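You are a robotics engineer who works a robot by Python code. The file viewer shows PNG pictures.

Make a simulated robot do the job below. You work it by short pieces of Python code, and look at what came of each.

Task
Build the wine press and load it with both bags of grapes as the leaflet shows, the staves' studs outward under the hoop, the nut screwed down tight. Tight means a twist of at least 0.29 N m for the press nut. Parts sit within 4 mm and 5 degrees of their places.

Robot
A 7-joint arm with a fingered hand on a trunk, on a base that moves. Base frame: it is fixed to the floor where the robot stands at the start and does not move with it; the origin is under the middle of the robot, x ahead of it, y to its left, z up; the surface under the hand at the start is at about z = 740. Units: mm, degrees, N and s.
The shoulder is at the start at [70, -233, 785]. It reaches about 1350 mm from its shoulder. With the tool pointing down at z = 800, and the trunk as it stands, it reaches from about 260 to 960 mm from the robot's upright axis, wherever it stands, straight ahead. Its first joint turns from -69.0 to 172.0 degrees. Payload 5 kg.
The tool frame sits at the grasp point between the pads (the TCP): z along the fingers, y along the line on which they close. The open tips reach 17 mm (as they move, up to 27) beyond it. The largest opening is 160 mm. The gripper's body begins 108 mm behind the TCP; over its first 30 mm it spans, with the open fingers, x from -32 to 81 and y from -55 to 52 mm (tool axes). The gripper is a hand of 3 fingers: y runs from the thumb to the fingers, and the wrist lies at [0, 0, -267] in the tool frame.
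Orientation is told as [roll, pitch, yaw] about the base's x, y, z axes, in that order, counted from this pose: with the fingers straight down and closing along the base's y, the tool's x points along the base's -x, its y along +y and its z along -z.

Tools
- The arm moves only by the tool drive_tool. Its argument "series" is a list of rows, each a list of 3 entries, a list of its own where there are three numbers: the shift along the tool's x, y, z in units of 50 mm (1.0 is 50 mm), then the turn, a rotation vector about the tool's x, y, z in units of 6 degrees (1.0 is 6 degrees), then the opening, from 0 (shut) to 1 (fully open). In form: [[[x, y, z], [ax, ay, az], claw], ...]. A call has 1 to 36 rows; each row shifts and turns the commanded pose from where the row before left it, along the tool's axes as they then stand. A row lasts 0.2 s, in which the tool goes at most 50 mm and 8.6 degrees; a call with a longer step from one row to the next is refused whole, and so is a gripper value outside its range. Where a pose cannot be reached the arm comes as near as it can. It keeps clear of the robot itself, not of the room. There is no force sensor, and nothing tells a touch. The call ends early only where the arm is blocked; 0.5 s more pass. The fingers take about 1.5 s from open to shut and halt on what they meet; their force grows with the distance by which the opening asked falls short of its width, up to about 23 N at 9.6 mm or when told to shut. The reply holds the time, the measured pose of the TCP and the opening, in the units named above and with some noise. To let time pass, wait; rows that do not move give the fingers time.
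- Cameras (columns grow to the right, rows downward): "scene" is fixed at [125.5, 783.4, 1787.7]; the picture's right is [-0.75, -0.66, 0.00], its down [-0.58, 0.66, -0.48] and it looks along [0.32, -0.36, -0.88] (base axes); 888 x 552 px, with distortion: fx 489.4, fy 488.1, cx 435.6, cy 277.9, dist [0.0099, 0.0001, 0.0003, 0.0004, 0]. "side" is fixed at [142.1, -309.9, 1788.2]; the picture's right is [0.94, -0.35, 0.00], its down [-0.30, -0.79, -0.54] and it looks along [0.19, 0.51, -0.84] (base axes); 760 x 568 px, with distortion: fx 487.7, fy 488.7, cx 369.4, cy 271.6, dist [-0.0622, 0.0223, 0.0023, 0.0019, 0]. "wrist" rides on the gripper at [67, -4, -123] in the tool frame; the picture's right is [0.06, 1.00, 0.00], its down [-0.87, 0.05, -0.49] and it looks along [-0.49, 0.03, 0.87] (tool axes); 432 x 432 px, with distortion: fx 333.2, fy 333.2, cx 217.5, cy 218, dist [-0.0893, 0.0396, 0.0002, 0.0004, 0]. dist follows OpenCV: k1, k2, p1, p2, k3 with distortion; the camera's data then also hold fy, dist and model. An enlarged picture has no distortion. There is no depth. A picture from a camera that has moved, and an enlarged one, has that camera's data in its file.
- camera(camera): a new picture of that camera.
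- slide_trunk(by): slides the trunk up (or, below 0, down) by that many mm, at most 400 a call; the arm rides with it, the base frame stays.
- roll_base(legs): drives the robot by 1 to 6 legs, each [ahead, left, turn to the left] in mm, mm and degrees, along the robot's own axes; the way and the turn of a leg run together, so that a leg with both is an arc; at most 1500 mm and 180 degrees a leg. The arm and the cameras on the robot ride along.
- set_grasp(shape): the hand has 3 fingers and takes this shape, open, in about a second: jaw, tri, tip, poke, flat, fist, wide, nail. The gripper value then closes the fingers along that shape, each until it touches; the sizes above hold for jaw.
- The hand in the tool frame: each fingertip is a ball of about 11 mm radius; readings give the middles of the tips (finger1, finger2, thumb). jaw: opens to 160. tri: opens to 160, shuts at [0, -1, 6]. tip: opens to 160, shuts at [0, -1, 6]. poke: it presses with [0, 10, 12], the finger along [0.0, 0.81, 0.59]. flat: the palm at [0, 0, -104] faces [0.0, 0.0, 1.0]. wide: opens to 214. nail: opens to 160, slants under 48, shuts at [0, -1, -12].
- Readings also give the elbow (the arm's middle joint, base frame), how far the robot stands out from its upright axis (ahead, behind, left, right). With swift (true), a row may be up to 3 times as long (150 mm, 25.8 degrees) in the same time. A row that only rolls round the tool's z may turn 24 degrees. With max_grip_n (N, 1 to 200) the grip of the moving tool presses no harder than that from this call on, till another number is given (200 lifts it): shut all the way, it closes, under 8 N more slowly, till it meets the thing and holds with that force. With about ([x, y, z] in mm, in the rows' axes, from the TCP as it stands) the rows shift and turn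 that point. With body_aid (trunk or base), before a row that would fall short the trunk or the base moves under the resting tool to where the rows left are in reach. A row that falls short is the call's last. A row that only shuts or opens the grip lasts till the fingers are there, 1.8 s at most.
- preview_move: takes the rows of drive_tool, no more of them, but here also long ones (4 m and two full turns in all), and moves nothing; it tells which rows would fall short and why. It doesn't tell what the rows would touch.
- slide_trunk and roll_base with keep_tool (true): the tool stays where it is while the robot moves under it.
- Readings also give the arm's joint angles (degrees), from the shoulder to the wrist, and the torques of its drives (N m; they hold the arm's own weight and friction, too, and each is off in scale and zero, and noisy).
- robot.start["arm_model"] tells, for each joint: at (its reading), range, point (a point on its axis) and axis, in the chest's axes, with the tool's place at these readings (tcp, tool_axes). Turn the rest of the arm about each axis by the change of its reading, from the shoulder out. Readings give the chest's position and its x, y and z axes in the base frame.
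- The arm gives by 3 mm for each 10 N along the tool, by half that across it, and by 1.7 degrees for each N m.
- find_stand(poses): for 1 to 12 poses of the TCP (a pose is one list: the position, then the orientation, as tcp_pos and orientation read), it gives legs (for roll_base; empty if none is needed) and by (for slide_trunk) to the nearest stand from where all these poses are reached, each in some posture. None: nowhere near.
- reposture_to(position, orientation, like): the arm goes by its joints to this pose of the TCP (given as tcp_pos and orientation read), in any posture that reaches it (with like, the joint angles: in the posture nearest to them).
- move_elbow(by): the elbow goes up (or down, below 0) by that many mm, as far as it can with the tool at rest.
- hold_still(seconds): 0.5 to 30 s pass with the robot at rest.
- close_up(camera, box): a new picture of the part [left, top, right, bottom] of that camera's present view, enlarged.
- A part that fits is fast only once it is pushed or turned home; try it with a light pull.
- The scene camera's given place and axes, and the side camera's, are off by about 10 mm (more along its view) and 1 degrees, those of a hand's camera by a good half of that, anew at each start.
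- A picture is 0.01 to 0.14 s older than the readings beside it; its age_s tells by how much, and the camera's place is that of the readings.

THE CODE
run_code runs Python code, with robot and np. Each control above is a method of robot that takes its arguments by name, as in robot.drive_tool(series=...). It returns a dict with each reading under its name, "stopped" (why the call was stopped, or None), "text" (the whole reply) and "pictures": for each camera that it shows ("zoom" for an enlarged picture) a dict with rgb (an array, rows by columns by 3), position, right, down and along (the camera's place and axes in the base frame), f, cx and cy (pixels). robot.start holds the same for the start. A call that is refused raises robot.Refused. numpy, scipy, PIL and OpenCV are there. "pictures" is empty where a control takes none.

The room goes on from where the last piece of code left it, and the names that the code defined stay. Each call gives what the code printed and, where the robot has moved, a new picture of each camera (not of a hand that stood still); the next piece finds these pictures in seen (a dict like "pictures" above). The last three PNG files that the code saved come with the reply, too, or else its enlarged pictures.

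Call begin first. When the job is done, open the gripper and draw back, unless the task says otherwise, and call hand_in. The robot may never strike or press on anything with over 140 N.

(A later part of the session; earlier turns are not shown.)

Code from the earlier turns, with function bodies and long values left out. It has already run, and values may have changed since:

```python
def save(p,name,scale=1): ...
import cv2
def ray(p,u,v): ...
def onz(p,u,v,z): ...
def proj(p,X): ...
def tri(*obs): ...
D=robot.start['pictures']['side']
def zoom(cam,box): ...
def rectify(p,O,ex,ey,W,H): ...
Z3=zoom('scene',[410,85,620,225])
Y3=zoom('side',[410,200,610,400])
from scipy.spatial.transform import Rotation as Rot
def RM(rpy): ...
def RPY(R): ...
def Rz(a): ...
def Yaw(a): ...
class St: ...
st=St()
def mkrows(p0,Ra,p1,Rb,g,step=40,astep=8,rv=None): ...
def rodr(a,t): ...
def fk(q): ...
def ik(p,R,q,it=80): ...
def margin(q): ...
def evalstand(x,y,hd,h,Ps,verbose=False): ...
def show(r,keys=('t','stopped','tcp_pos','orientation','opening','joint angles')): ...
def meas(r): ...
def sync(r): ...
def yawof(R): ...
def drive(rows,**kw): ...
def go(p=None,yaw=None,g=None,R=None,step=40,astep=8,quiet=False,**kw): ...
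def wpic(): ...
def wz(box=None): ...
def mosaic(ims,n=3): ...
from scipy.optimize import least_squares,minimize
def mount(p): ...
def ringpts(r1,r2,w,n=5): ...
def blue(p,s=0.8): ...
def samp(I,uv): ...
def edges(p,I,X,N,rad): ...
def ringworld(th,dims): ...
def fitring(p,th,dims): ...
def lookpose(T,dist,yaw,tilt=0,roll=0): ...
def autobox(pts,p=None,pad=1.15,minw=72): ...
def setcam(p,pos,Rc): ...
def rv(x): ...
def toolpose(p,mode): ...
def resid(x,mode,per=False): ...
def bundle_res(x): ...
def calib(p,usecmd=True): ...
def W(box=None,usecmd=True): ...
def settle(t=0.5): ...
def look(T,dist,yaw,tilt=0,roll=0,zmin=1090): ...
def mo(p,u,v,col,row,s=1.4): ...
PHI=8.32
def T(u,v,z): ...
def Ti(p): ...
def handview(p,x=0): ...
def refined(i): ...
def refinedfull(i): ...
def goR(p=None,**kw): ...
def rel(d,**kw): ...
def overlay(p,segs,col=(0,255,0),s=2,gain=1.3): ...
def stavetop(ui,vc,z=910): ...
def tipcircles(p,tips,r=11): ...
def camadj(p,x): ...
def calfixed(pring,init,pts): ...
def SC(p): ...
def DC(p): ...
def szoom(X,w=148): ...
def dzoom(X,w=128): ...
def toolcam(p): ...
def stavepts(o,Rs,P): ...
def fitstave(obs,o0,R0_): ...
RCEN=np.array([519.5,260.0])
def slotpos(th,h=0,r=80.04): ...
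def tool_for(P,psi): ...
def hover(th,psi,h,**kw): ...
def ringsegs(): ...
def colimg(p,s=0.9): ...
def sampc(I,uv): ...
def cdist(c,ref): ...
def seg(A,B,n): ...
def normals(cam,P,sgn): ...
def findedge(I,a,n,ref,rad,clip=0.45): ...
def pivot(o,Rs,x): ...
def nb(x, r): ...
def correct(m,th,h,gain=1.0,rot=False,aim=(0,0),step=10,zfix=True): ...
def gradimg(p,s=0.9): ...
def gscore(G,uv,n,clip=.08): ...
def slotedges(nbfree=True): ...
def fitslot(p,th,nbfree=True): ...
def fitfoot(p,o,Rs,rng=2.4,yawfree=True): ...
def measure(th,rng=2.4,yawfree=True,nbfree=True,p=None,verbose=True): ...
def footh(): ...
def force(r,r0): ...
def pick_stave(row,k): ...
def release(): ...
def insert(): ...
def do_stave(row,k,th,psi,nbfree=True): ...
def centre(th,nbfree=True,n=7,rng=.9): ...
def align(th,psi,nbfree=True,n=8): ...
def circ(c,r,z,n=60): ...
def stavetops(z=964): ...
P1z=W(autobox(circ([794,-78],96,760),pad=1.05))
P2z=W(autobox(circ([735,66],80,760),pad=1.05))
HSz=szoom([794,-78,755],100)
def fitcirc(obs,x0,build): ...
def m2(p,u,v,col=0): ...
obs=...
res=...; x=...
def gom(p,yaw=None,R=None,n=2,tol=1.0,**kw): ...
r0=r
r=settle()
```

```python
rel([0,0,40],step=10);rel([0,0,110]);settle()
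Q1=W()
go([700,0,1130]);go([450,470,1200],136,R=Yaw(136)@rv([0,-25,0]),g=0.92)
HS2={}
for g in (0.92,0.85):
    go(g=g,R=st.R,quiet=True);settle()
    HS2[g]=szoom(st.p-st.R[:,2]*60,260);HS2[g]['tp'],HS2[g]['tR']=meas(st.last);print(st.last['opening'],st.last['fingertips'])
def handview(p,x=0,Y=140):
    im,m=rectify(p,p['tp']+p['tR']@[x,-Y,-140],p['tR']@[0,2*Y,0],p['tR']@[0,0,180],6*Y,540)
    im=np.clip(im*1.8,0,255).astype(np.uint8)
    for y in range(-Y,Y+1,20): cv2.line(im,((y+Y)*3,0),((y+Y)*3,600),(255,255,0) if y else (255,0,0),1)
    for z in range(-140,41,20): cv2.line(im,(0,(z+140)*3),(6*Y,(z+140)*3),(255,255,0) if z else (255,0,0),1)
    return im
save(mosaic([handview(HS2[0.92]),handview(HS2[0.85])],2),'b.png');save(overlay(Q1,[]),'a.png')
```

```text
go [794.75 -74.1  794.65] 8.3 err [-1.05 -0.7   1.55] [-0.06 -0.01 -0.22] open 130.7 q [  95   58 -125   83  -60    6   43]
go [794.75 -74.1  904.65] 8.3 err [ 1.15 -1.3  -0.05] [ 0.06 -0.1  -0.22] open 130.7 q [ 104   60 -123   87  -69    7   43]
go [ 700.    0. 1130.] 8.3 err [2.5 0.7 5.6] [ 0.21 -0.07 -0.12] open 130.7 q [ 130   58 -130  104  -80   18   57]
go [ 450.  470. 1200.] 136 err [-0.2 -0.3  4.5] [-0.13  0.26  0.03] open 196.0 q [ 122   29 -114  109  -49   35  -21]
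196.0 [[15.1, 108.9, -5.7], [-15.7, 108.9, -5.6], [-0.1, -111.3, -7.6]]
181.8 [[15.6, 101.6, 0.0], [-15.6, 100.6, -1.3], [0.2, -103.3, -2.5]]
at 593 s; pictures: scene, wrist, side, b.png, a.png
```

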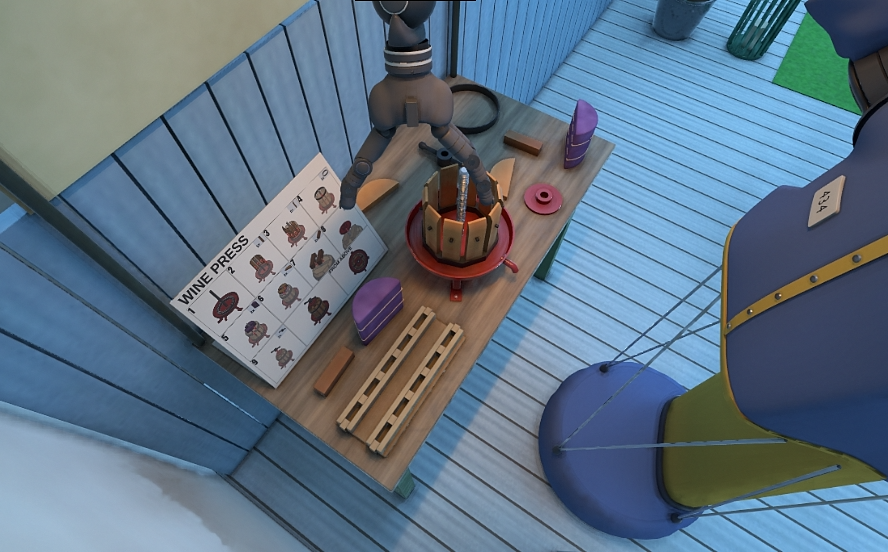

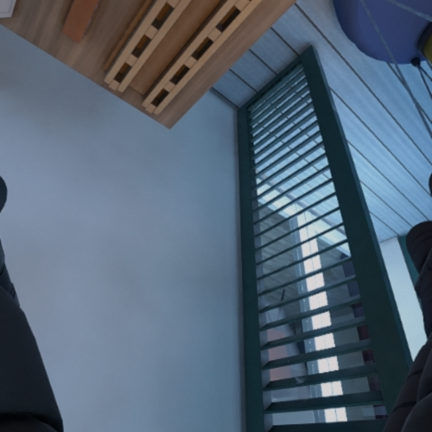

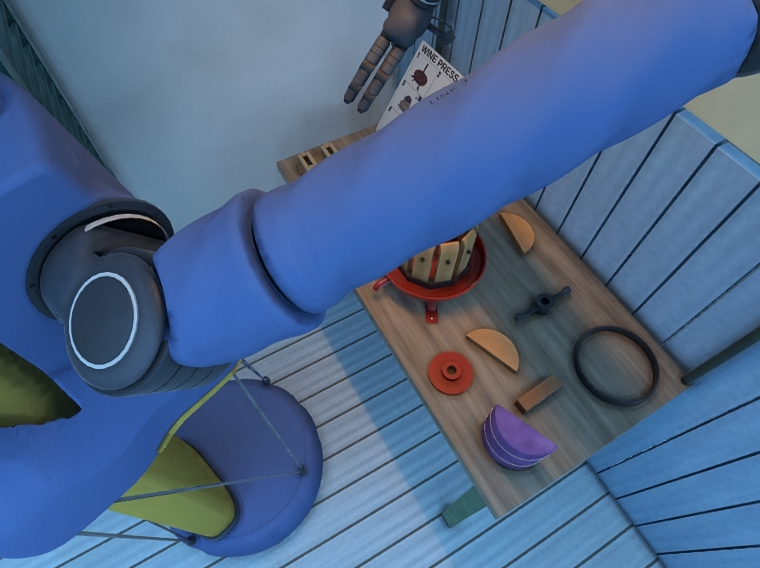

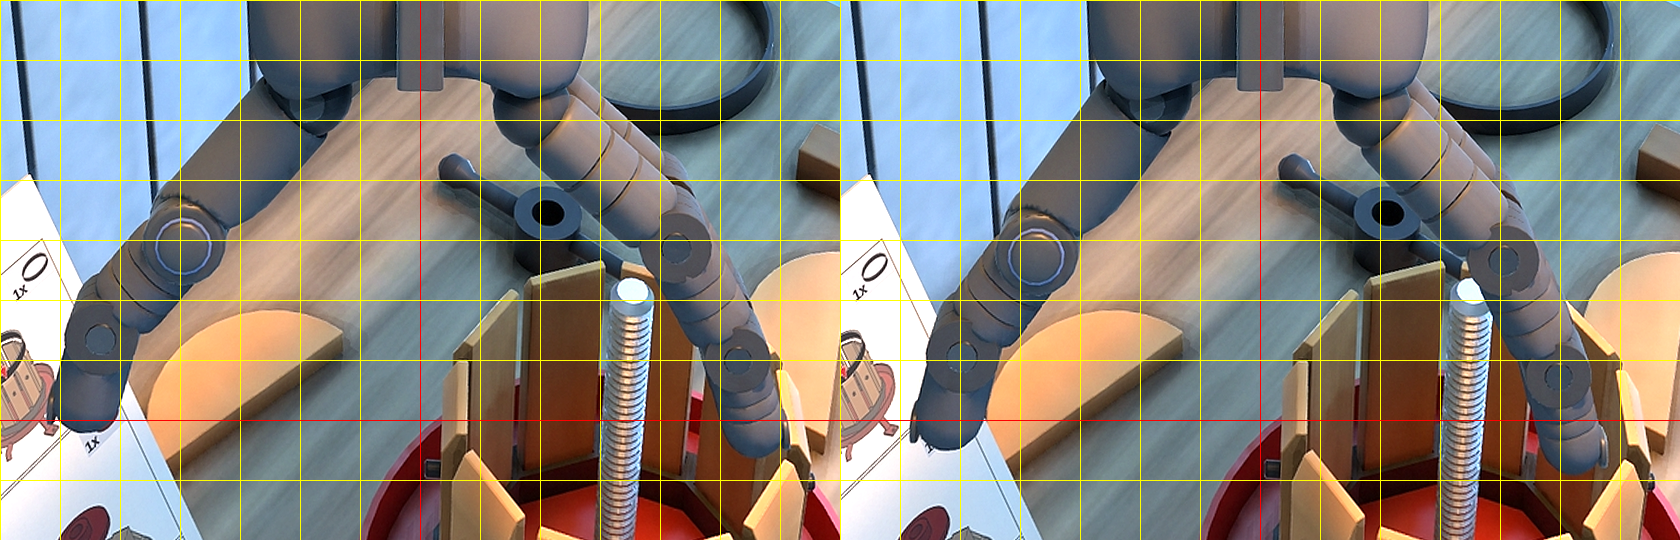

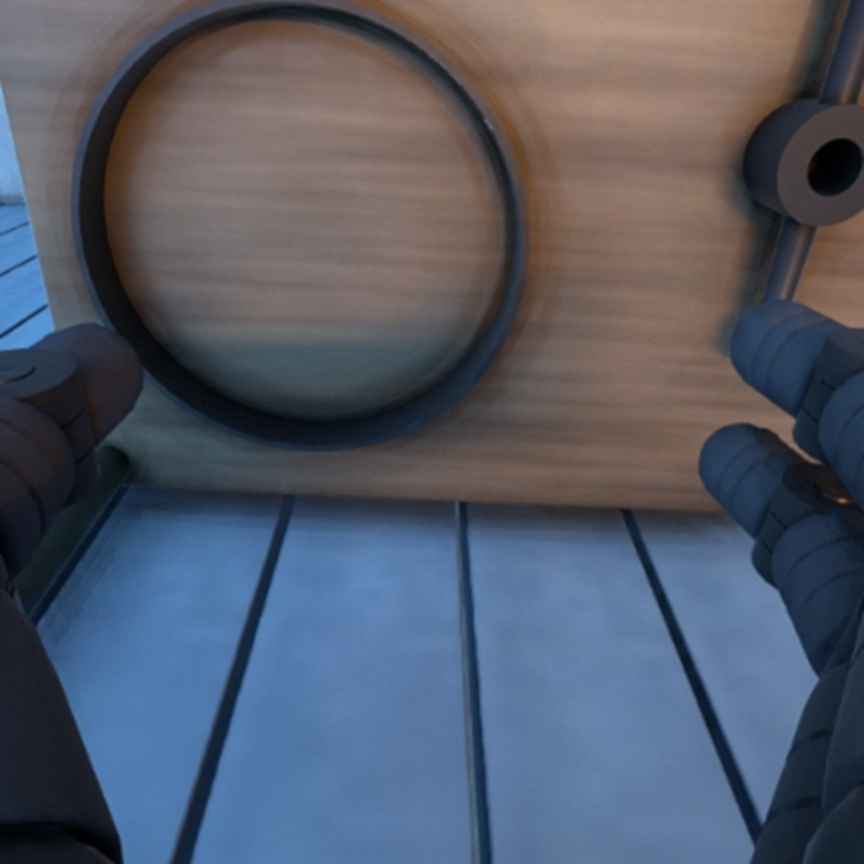

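```python
obs=[(*m2(Q1,u,v),'ot') for u,v in [(72,205),(528,245),(310,449),(140,365),(480,370)]]+[(*m2(Q1,u,v),'ib') for u,v in [(300,416),(105,200),(290,20)]]
x,res=fitcirc(obs,[800,-130],lambda x,k:(x[:2],91.5 if k[0]=='o' else 88.4,763.5 if k[1]=='t' else 739.5));print(x,res,Ti([*x,0]))
HC2=x
go([700,0,1130],PHI,quiet=True);RL=Rot.from_euler('y',-0.15,degrees=True).as_matrix()@Yaw(PHI)
gom([*HC2,860],PHI,R=RL,n=0,g=0.95)
r0=gom([*HC2,785]);Q2=W()
save(overlay(Q2,[circ(HC2,91.5,763.5)]),'a.png')
```

```text
[ 811.3  -127.15] [ 0.03  0.   -0.55 -1.96 -1.87 -1.26  0.34 -3.97] [ 784.37 -243.21    0.  ]
at [810.8, -128.5, 858.7] [-0.1, 0.0, 8.2] open 205.4 q [ 107   59 -137   83  -59   12   40]
at [810.6, -127.2, 786.1] [-0.1, 0.0, 8.2] open 205.4 q [  95   60 -125   79  -60    8   37]
at 605 s; pictures: scene, wrist, side, a.png
```

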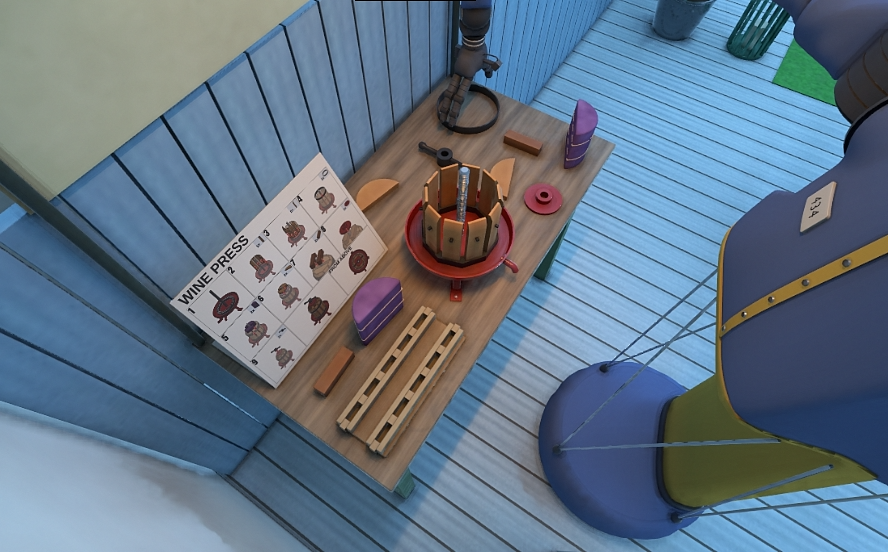

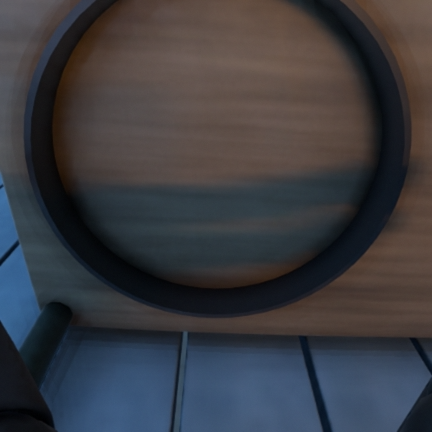

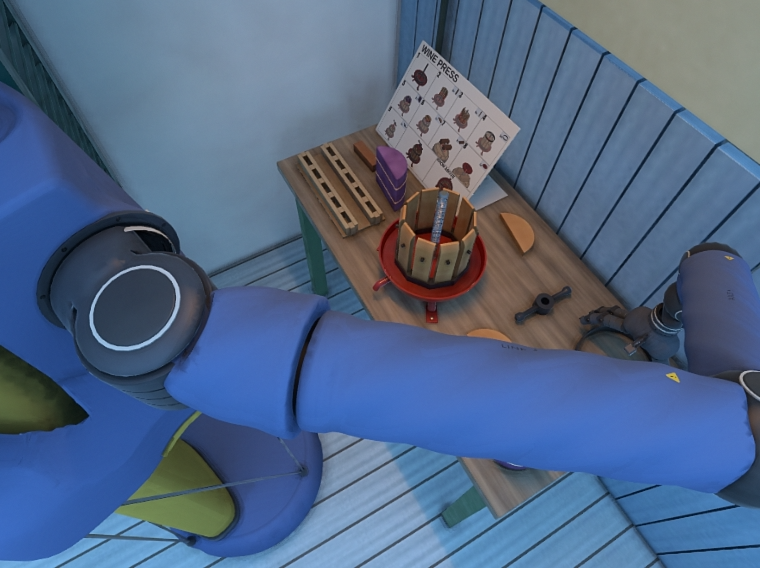

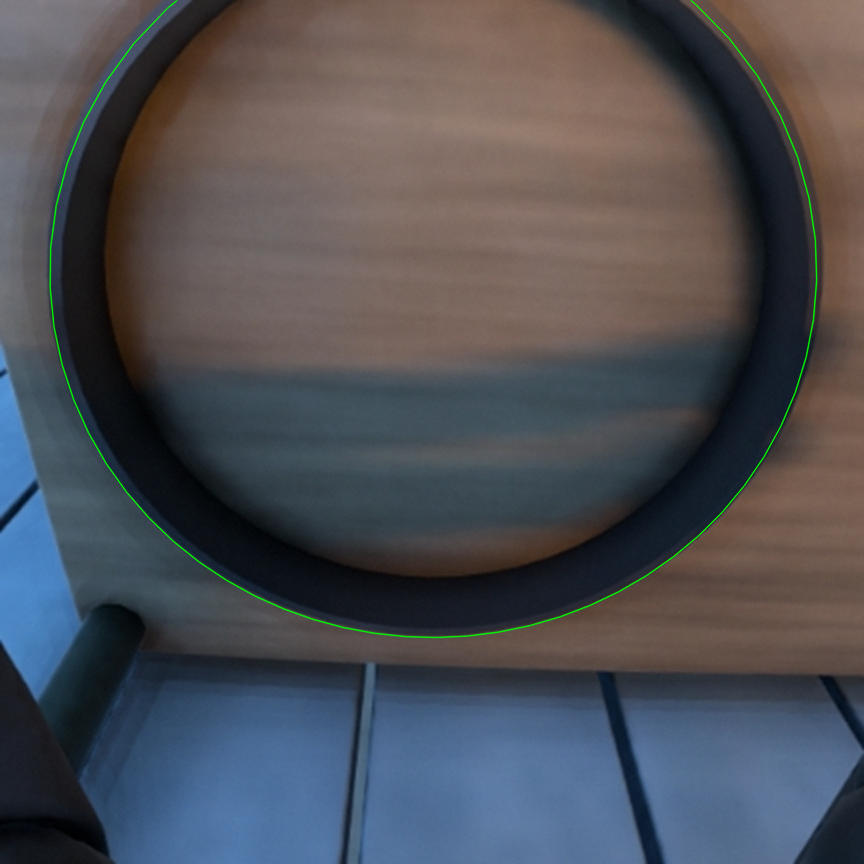

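```python
r0=gom([809.8,-127.0,751.5],step=10)
for g in (0.91,0.88,0.85,0.82,0.79):
    goR(g=g,max_grip_n=20,quiet=True);r=settle();print(g,r['opening'],r['fingertips'],force(r,r0))
    if r['opening']<172: break
save(szoom([810,-127,790],130),'b.png')
```

```text
at [809.2, -126.4, 753.0] [-0.1, 0.0, 8.2] open 205.4 q [  92   59 -126   78  -57    8   37]
0.91 193.0 [[15.2, 108.0, -5.8], [-14.8, 108.2, -5.4], [0.3, -109.6, -7.7]] [ 0.56  0.02 -0.62]
0.88 187.4 [[15.0, 101.7, -2.1], [-15.6, 103.0, -2.9], [0.4, -103.8, -2.8]] [ 0.09 -0.73  2.41]
0.85 188.6 [[15.0, 100.8, -0.6], [-14.8, 102.1, -0.9], [-0.4, -102.5, -2.2]] [ 1.25 -0.91  2.33]
0.82 188.2 [[15.0, 100.8, -0.6], [-15.1, 100.9, -0.8], [0.4, -101.6, -1.9]] [ 1.32 -0.71  2.43]
0.79 188.2 [[15.0, 100.8, -0.6], [-15.1, 100.9, -0.8], [0.4, -101.6, -1.9]] [ 1.09 -1.07  2.58]
at 615 s; pictures: scene, wrist, side, b.png
```

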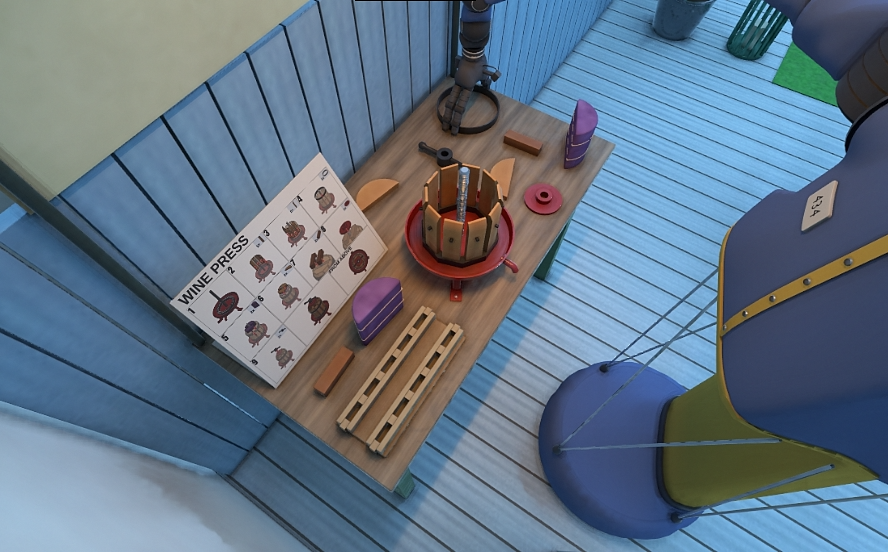

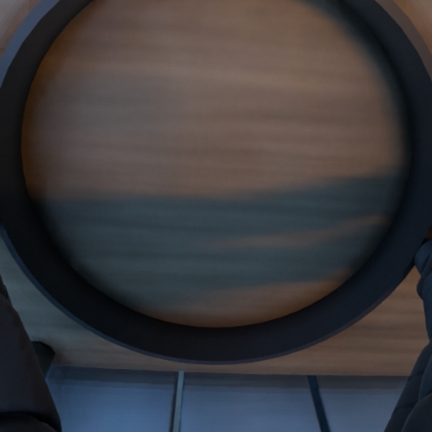

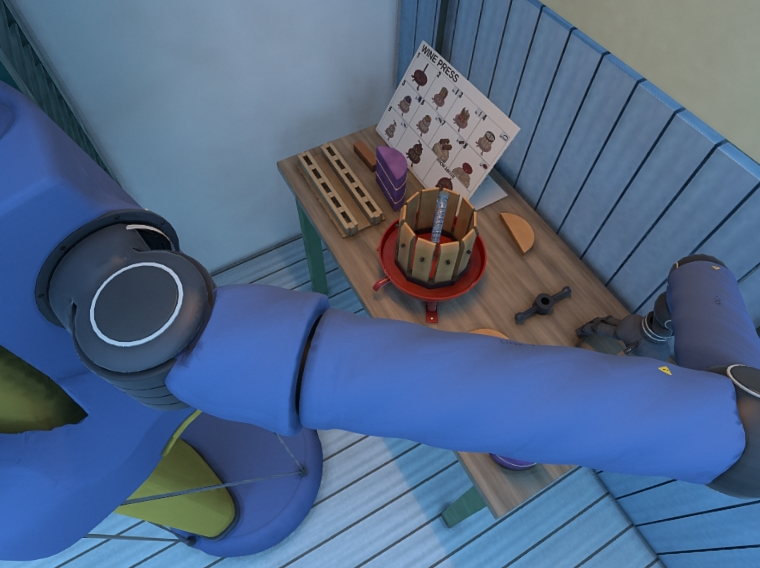

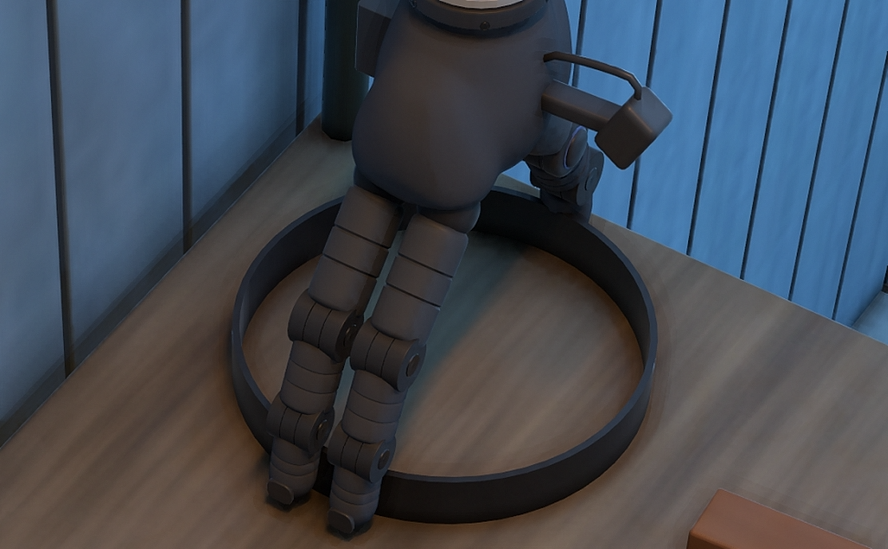

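```python
G0=W();rA=st.last
rel([0,0,12],step=3);r=settle();print(r['opening'],r['fingertips'],force(r,r0));G1=W()
rel([0,0,40],step=8);r=settle(1.0);print(r['opening'],r['fingertips']);G2=W()
def hoopsegs(c=(0,0),zt=-11,R=np.eye(3)):
    return [(circ((0,0),r,z)@R.T)+[c[0],c[1],0] for r,z in ((91.7,zt),(88.5,zt+24))]
save(mosaic([overlay(toolcam(g),hoopsegs(),s=1.5,gain=1.6) for g in (G0,G1,G2)]),'a.png');save(szoom([810,-127,820],130),'b.png')
```

```text
go [ 808.13 -124.13  761.25] 8.3 err [-0.23 -2.07  2.95] [-0.08  0.04  0.08] open 188.1 q [  93   59 -125   78  -58    7   37]
188.1 [[15.0, 100.8, -0.6], [-15.1, 100.9, -0.8], [0.4, -101.6, -1.9]] [-0.98  0.03 -1.78]
go [ 808.13 -124.13  801.25] 8.3 err [ 1.27 -1.87  2.65] [-0.08  0.04  0.08] open 188.0 q [  95   61 -124   80  -62    7   37]
188.0 [[15.0, 100.8, -0.6], [-15.1, 100.9, -0.8], [0.4, -101.6, -1.9]]
at 619 s; pictures: scene, wrist, side, a.png, b.png
```

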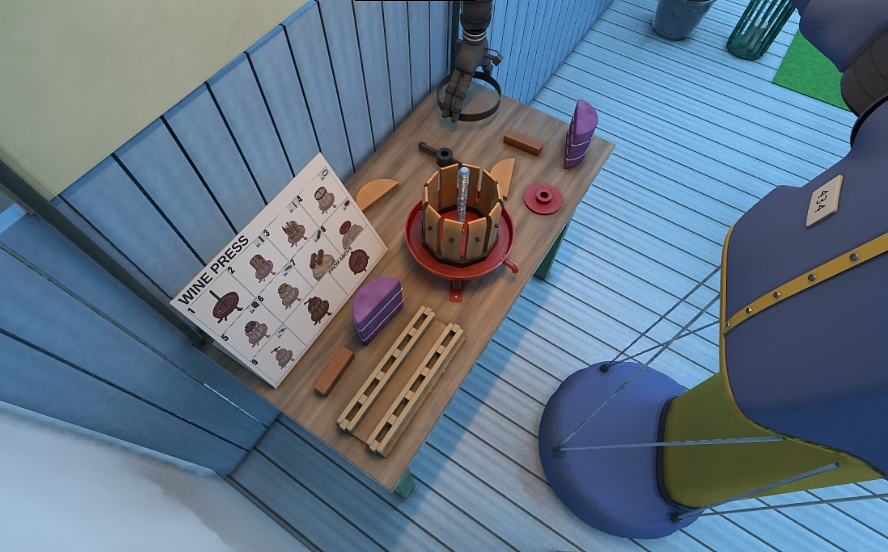

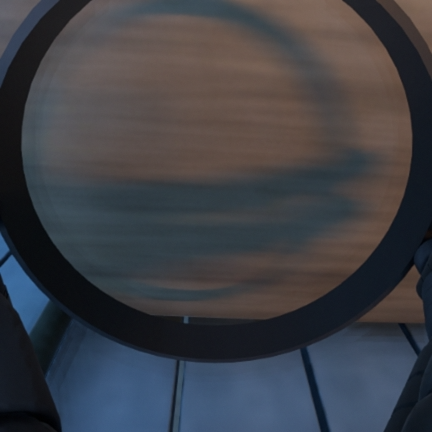

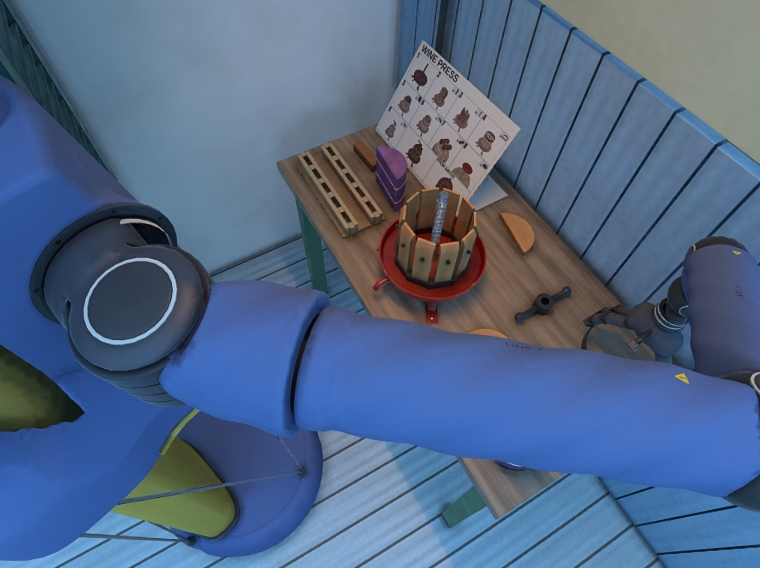

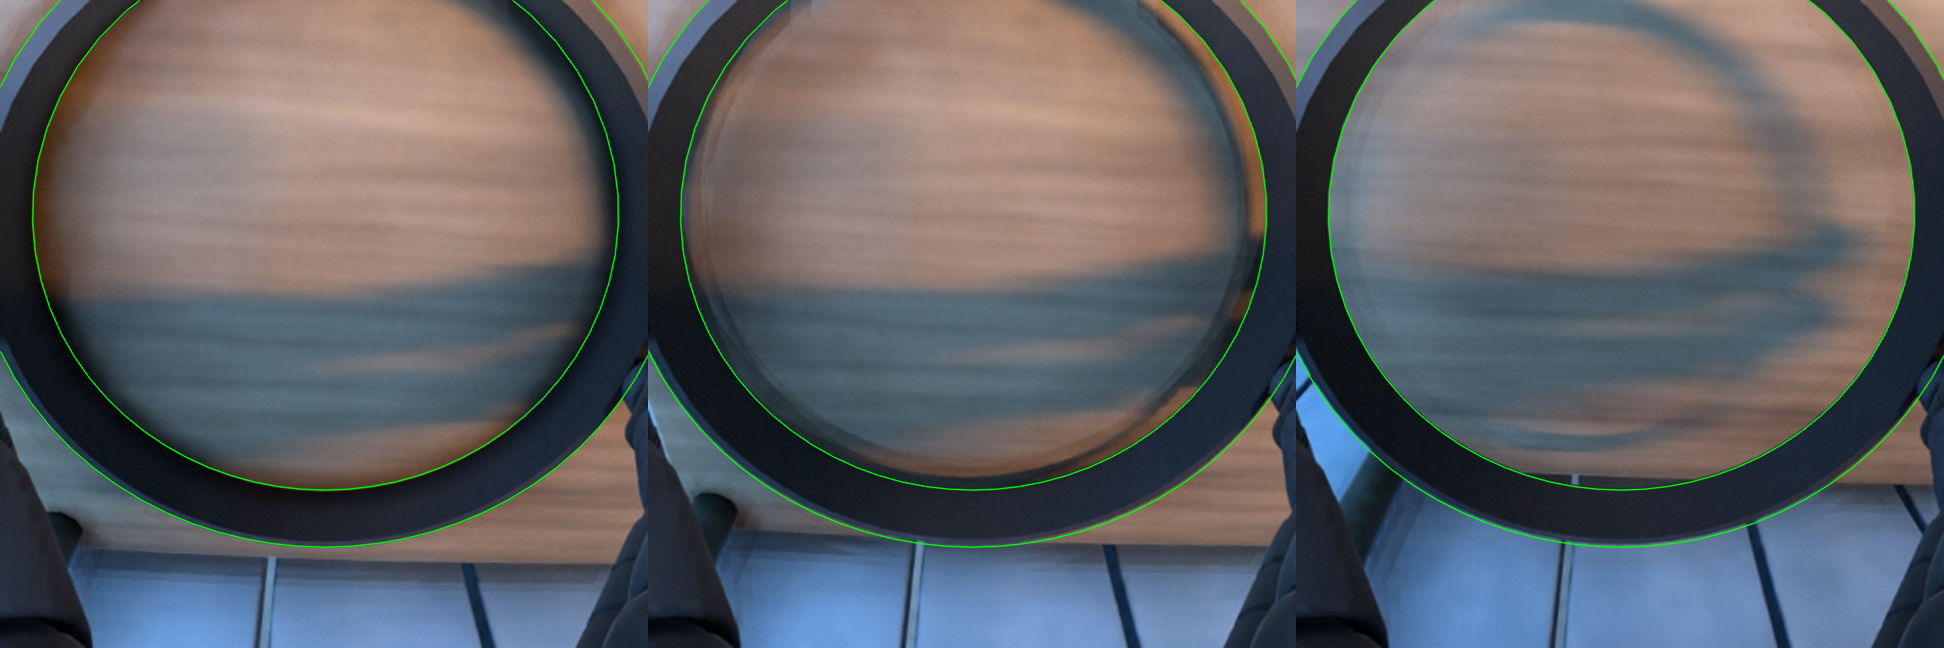

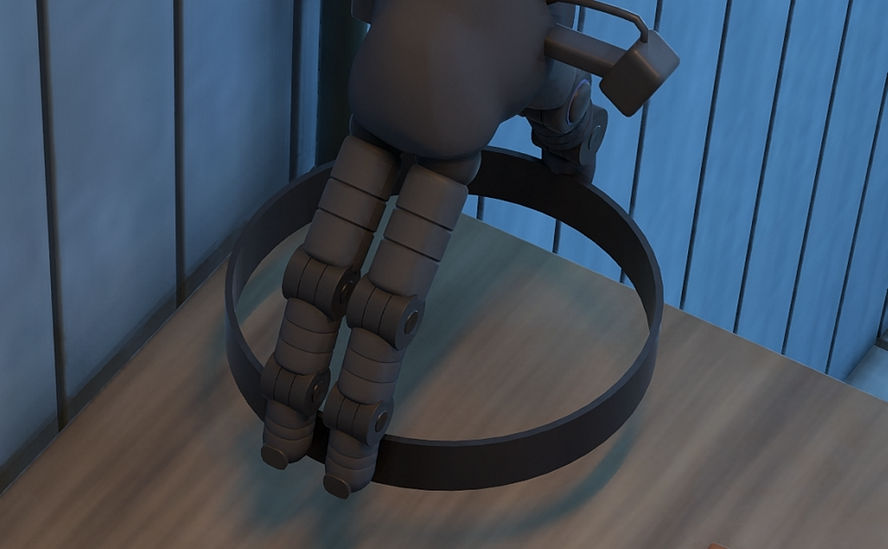

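```python
goR([760,-90,900],step=20,quiet=True);goR([700,0,1085],step=25,quiet=True)
st.off=np.array([0,0,2.5])
gom([*RCEN,1085],PHI,R=Yaw(PHI),step=25)
r0=gom([*RCEN,990],step=15)
G3=W()
hs=[s@G3['tR'].T+G3['tp'] for s in hoopsegs()]
save(overlay(G3,hs+stavetops(),s=2,gain=1.6),'a.png');save(szoom([*RCEN,980],170),'b.png');print(G3['tp'],r0['fingertips'])
```

```text
at [518.7, 260.2, 1085.0] [0.2, 0.1, 8.2] open 186.4 q [ 119   38 -118  121  -71   14   96]
at [518.1, 259.5, 990.6] [0.2, 0.1, 8.2] open 186.4 q [ 112   37 -121  120  -66    6   96]
[518.7  258.92 989.04] [[15.5, 101.1, 0.2], [-15.1, 100.9, -0.8], [0.4, -101.6, -1.9]]
at 634 s; pictures: scene, wrist, side, a.png, b.png
```

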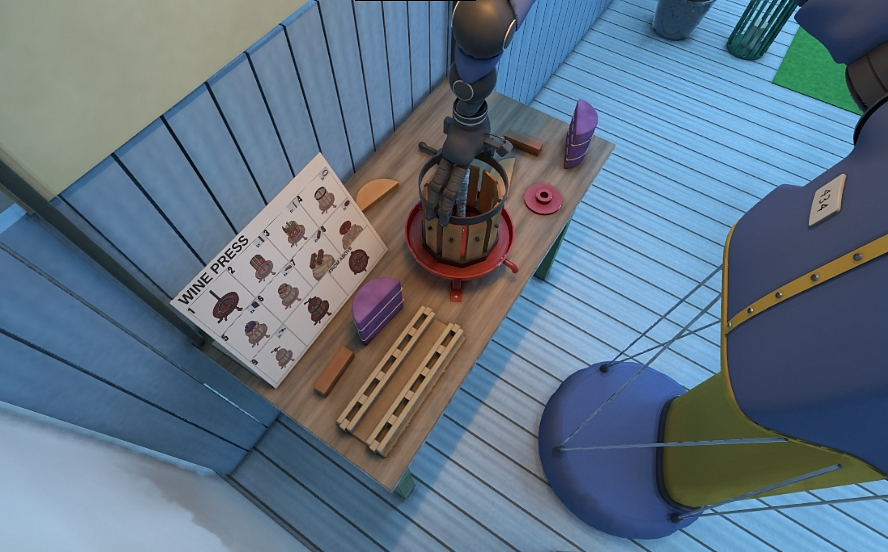

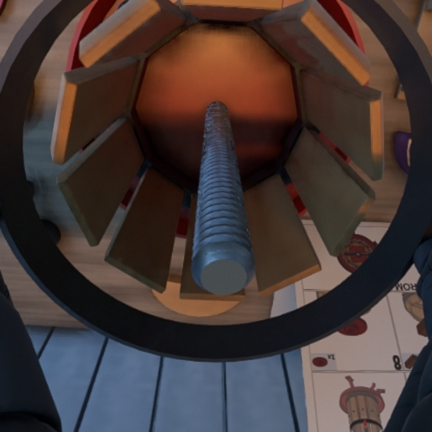

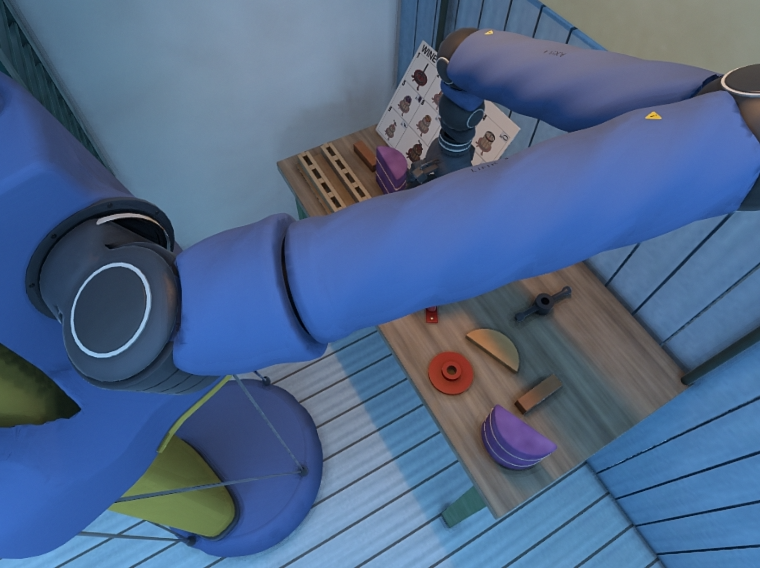

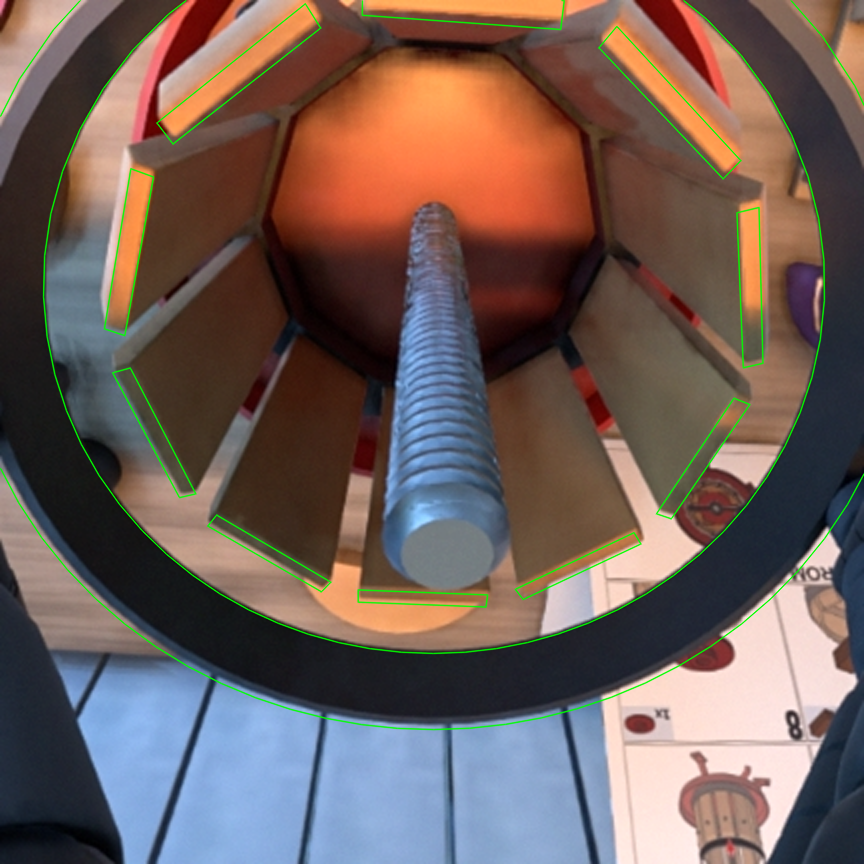

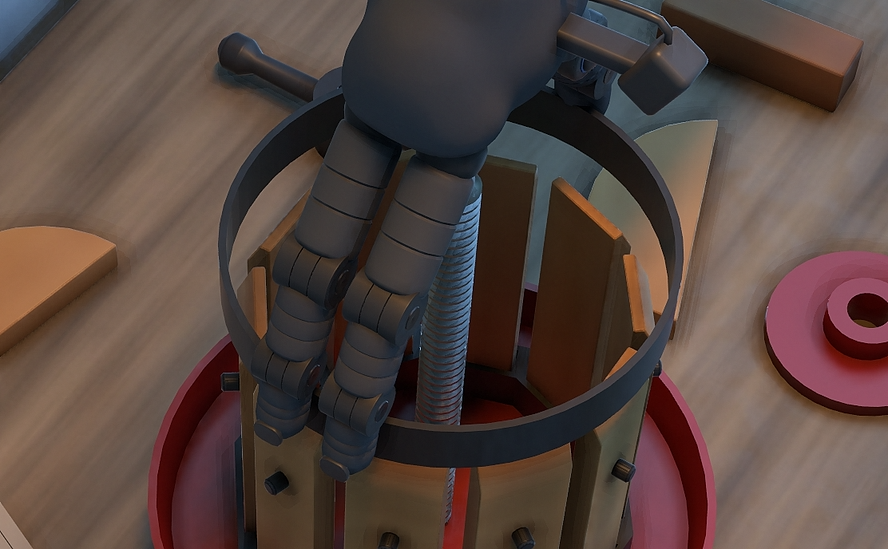

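```python
rel([0.8,1.0,-15],step=5,quiet=True);r0=settle()
def down(zs,r0,lim=8,step=3):
    for z in zs:
        rel([0,0,z-(st.p[2]+st.off[2])],step=step,quiet=True);r=settle();F=force(r,r0);print(z,r['tcp_pos'],F,r['opening'])
        if F[2]>lim or np.hypot(*F[:2])>lim+4: return False
    return True
down([968,963,959,955,950,945,941,938],r0,lim=7)
G4=W();save(overlay(toolcam(G4),hoopsegs(),s=1.5,gain=1.6),'a.png');save(szoom([*RCEN,950],170),'b.png');print(st.last['fingertips'])
```

```text
968 [519.9, 260.4, 969.2] [ 0.6  -0.08 -0.52] 186.4
963 [520.6, 260.1, 963.1] [ 0.65  0.38 -1.18] 186.4
959 [519.0, 260.5, 957.3] [ 1.17  0.2  -1.84] 186.4
955 [520.1, 260.5, 954.3] [ 0.79  0.09 -1.13] 186.4
950 [518.8, 261.6, 949.2] [ 0.97  0.16 -1.4 ] 186.4
945 [520.3, 261.4, 943.9] [ 1.19  0.21 -1.44] 186.4
941 [520.1, 260.6, 940.3] [ 1.69  0.37 -2.69] 185.0
938 [519.6, 261.0, 936.5] [ 1.72  0.03 -2.48] 185.0
[[15.2, 101.8, -1.4], [-14.5, 102.1, -1.3], [0.7, -101.7, -2.0]]
at 646 s; pictures: scene, wrist, side, a.png, b.png
```

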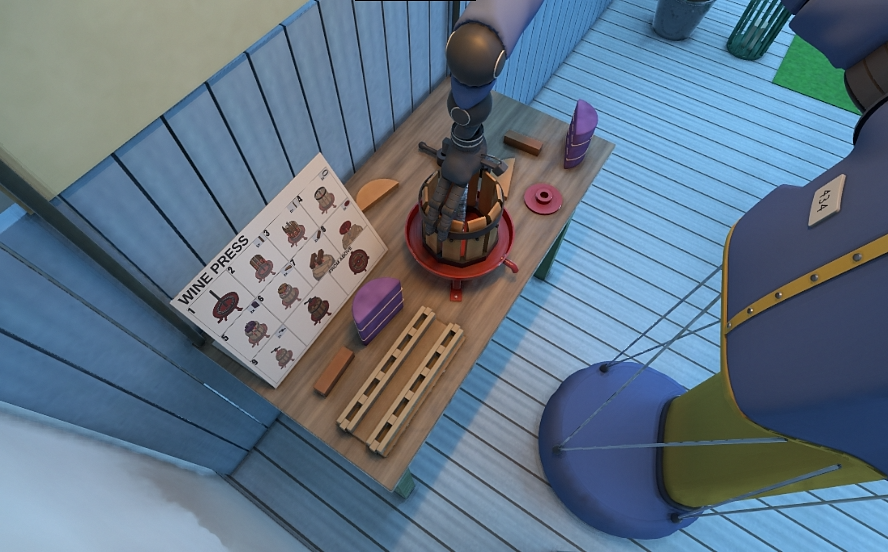

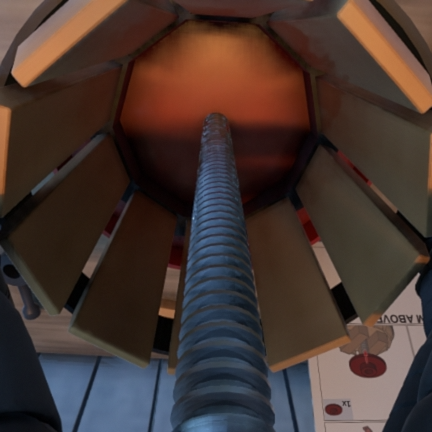

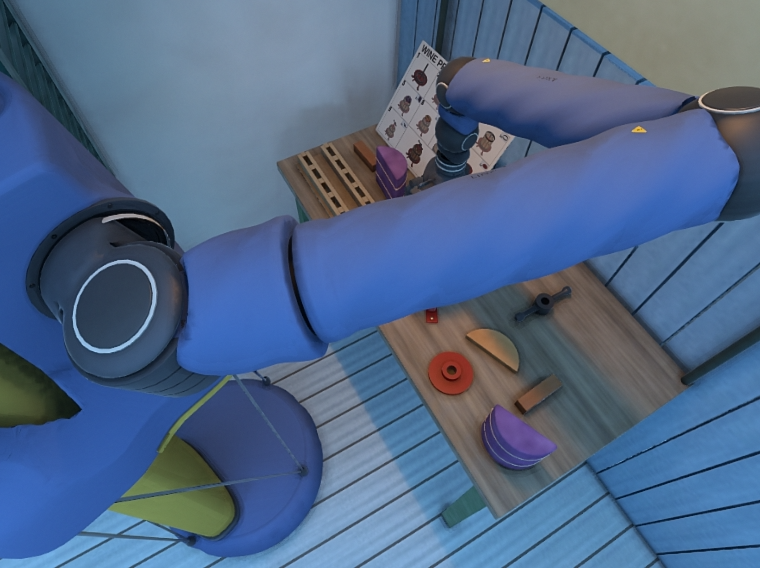

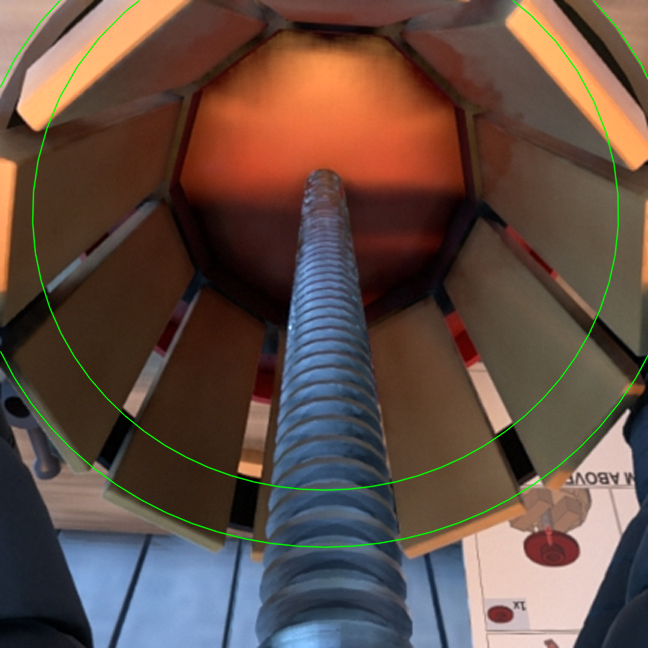

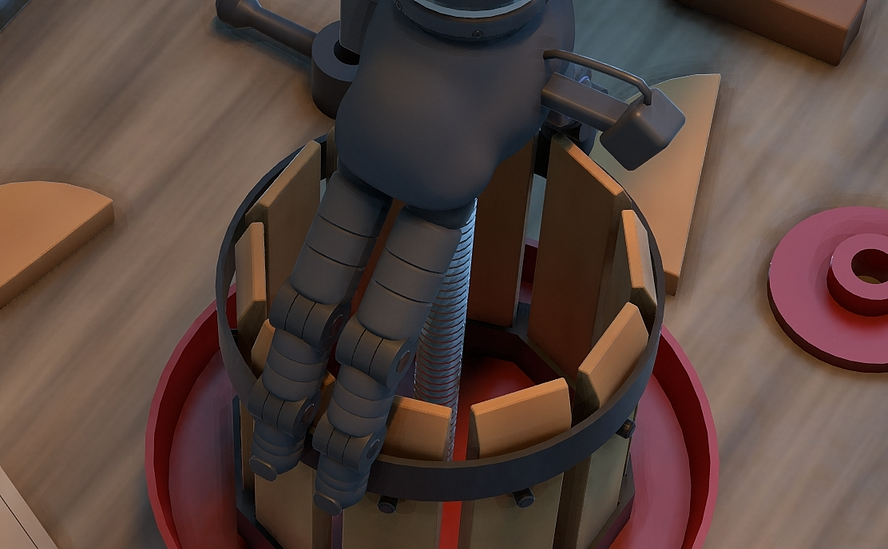

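```python
r0=st.last
down([936.5,935,933.5,932,930.5,929],r0,lim=2.8)
for g in (0.85,0.88,0.92,0.97): goR(g=g,quiet=True)
r=settle();print(r['opening'],force(r,r0))
rel([0,0,50],step=10,quiet=True);goR([st.p[0],st.p[1],1120],quiet=True)
go([480,50,1120],PHI+90,quiet=True);r=robot.set_grasp(shape='jaw');st.g=1.0;settle()
save(szoom([*RCEN,920],150),'a.png');save(dzoom([*RCEN,920],130),'b.png')
```

```text
936.5 [519.3, 261.4, 935.1] [ 0.51 -0.08 -0.02] 187.1
935 [519.8, 260.9, 934.9] [0.32 0.15 0.11] 187.1
933.5 [521.1, 260.5, 931.8] [-0.04 -0.69  0.37] 187.2
932 [520.6, 261.0, 932.7] [ 0.21 -1.    5.  ] 187.9
207.0 [0.4  0.03 3.37]
at 661 s; pictures: scene, wrist, side, a.png, b.png
```

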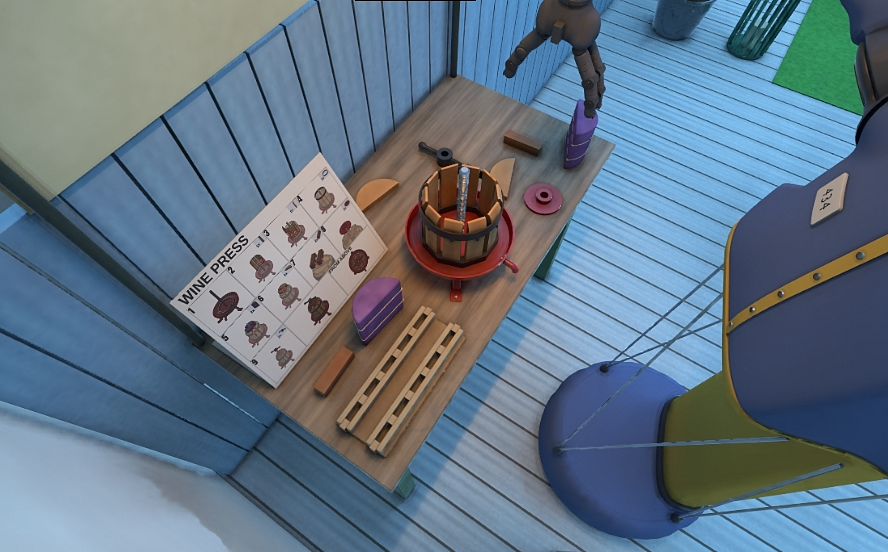

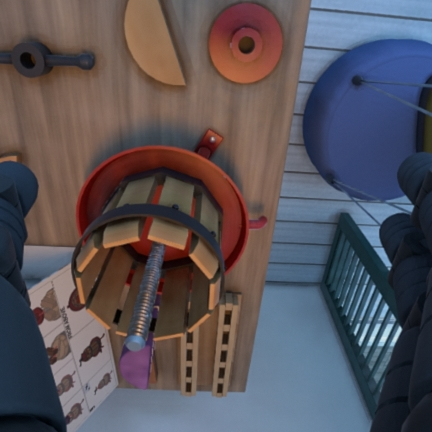

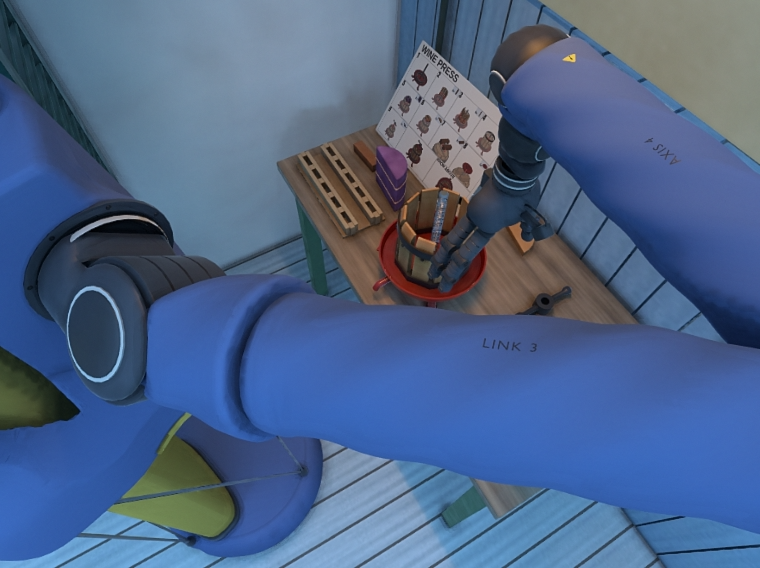

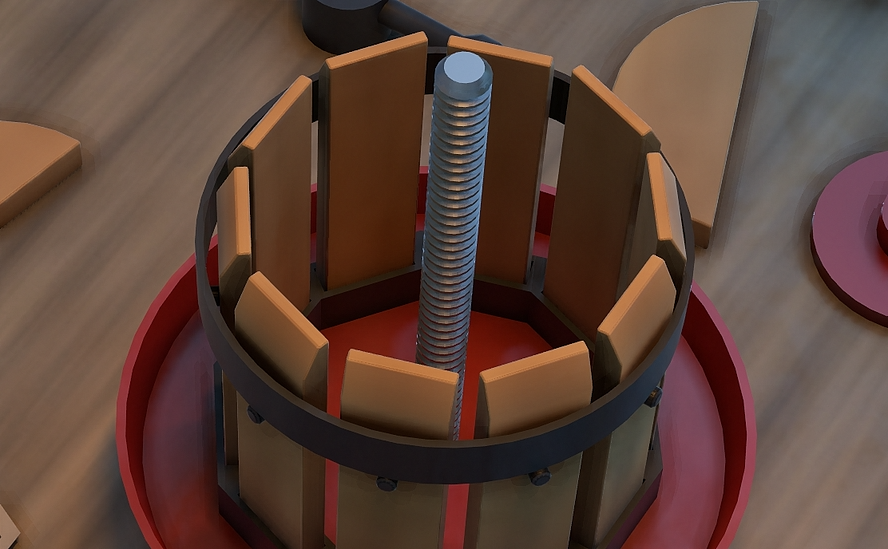

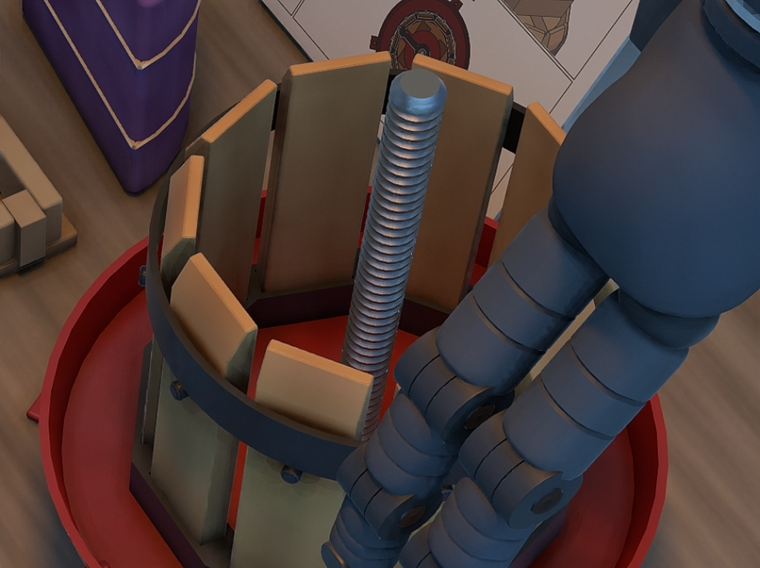

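```python
a=tri((SC(Z3),697,60),(DC(seen_side0:=D),553,447)) if False else None
def boxat(c,r): return autobox([np.array(c)+[dx,dy,0] for dx in (-r,r) for dy in (-r,r)],pad=1.0)
print([onz(SC(Z3),u,v,860) for u,v in [(697,58),(685,192),(767,130)]],[onz(SC(Z3),u,v,766) for u,v in [(421,175),(401,199),(535,253),(554,228)]])
look([490,-190,860],300,PHI+45,27,zmin=1000);U1=W();U1z=W(boxat([490,-190,860],60))
look([560,-10,755],380,PHI+45,27,zmin=1000);U2=W();U2h=W(boxat([565,10,755],62));U2b=W(boxat([610,-130,765],55));U2p=W(boxat([450,-7,755],50))
save(mosaic([U1,U1z,U2,U2h,U2b,U2p]),'a.png',1.4)
```

```text
[array([ 536.36, -257.28,  860.  ]), array([ 472.5 , -147.39,  860.  ]), array([ 463.01, -231.24,  860.  ])] [array([ 659.63, -127.39,  766.  ]), array([656.03, -99.07, 766.  ]), array([ 553.43, -121.6 ,  766.  ]), array([ 557.25, -149.9 ,  766.  ])]
go [ 489.67 -199.19 1021.39] 53.3 err [ -5.47 111.09  49.01] [11.   -5.42 19.87] open 158.7 q [ 141   61 -146  133  -84   13   11]
go [ 559.68  -23.29 1000.  ] 53.3 err [-68.38 124.39  85.7 ] [10.69 -5.37 19.91] open 158.7 q [ 130   41 -134  128  -75   21   26]
at 665 s; pictures: scene, wrist, side, a.png
```

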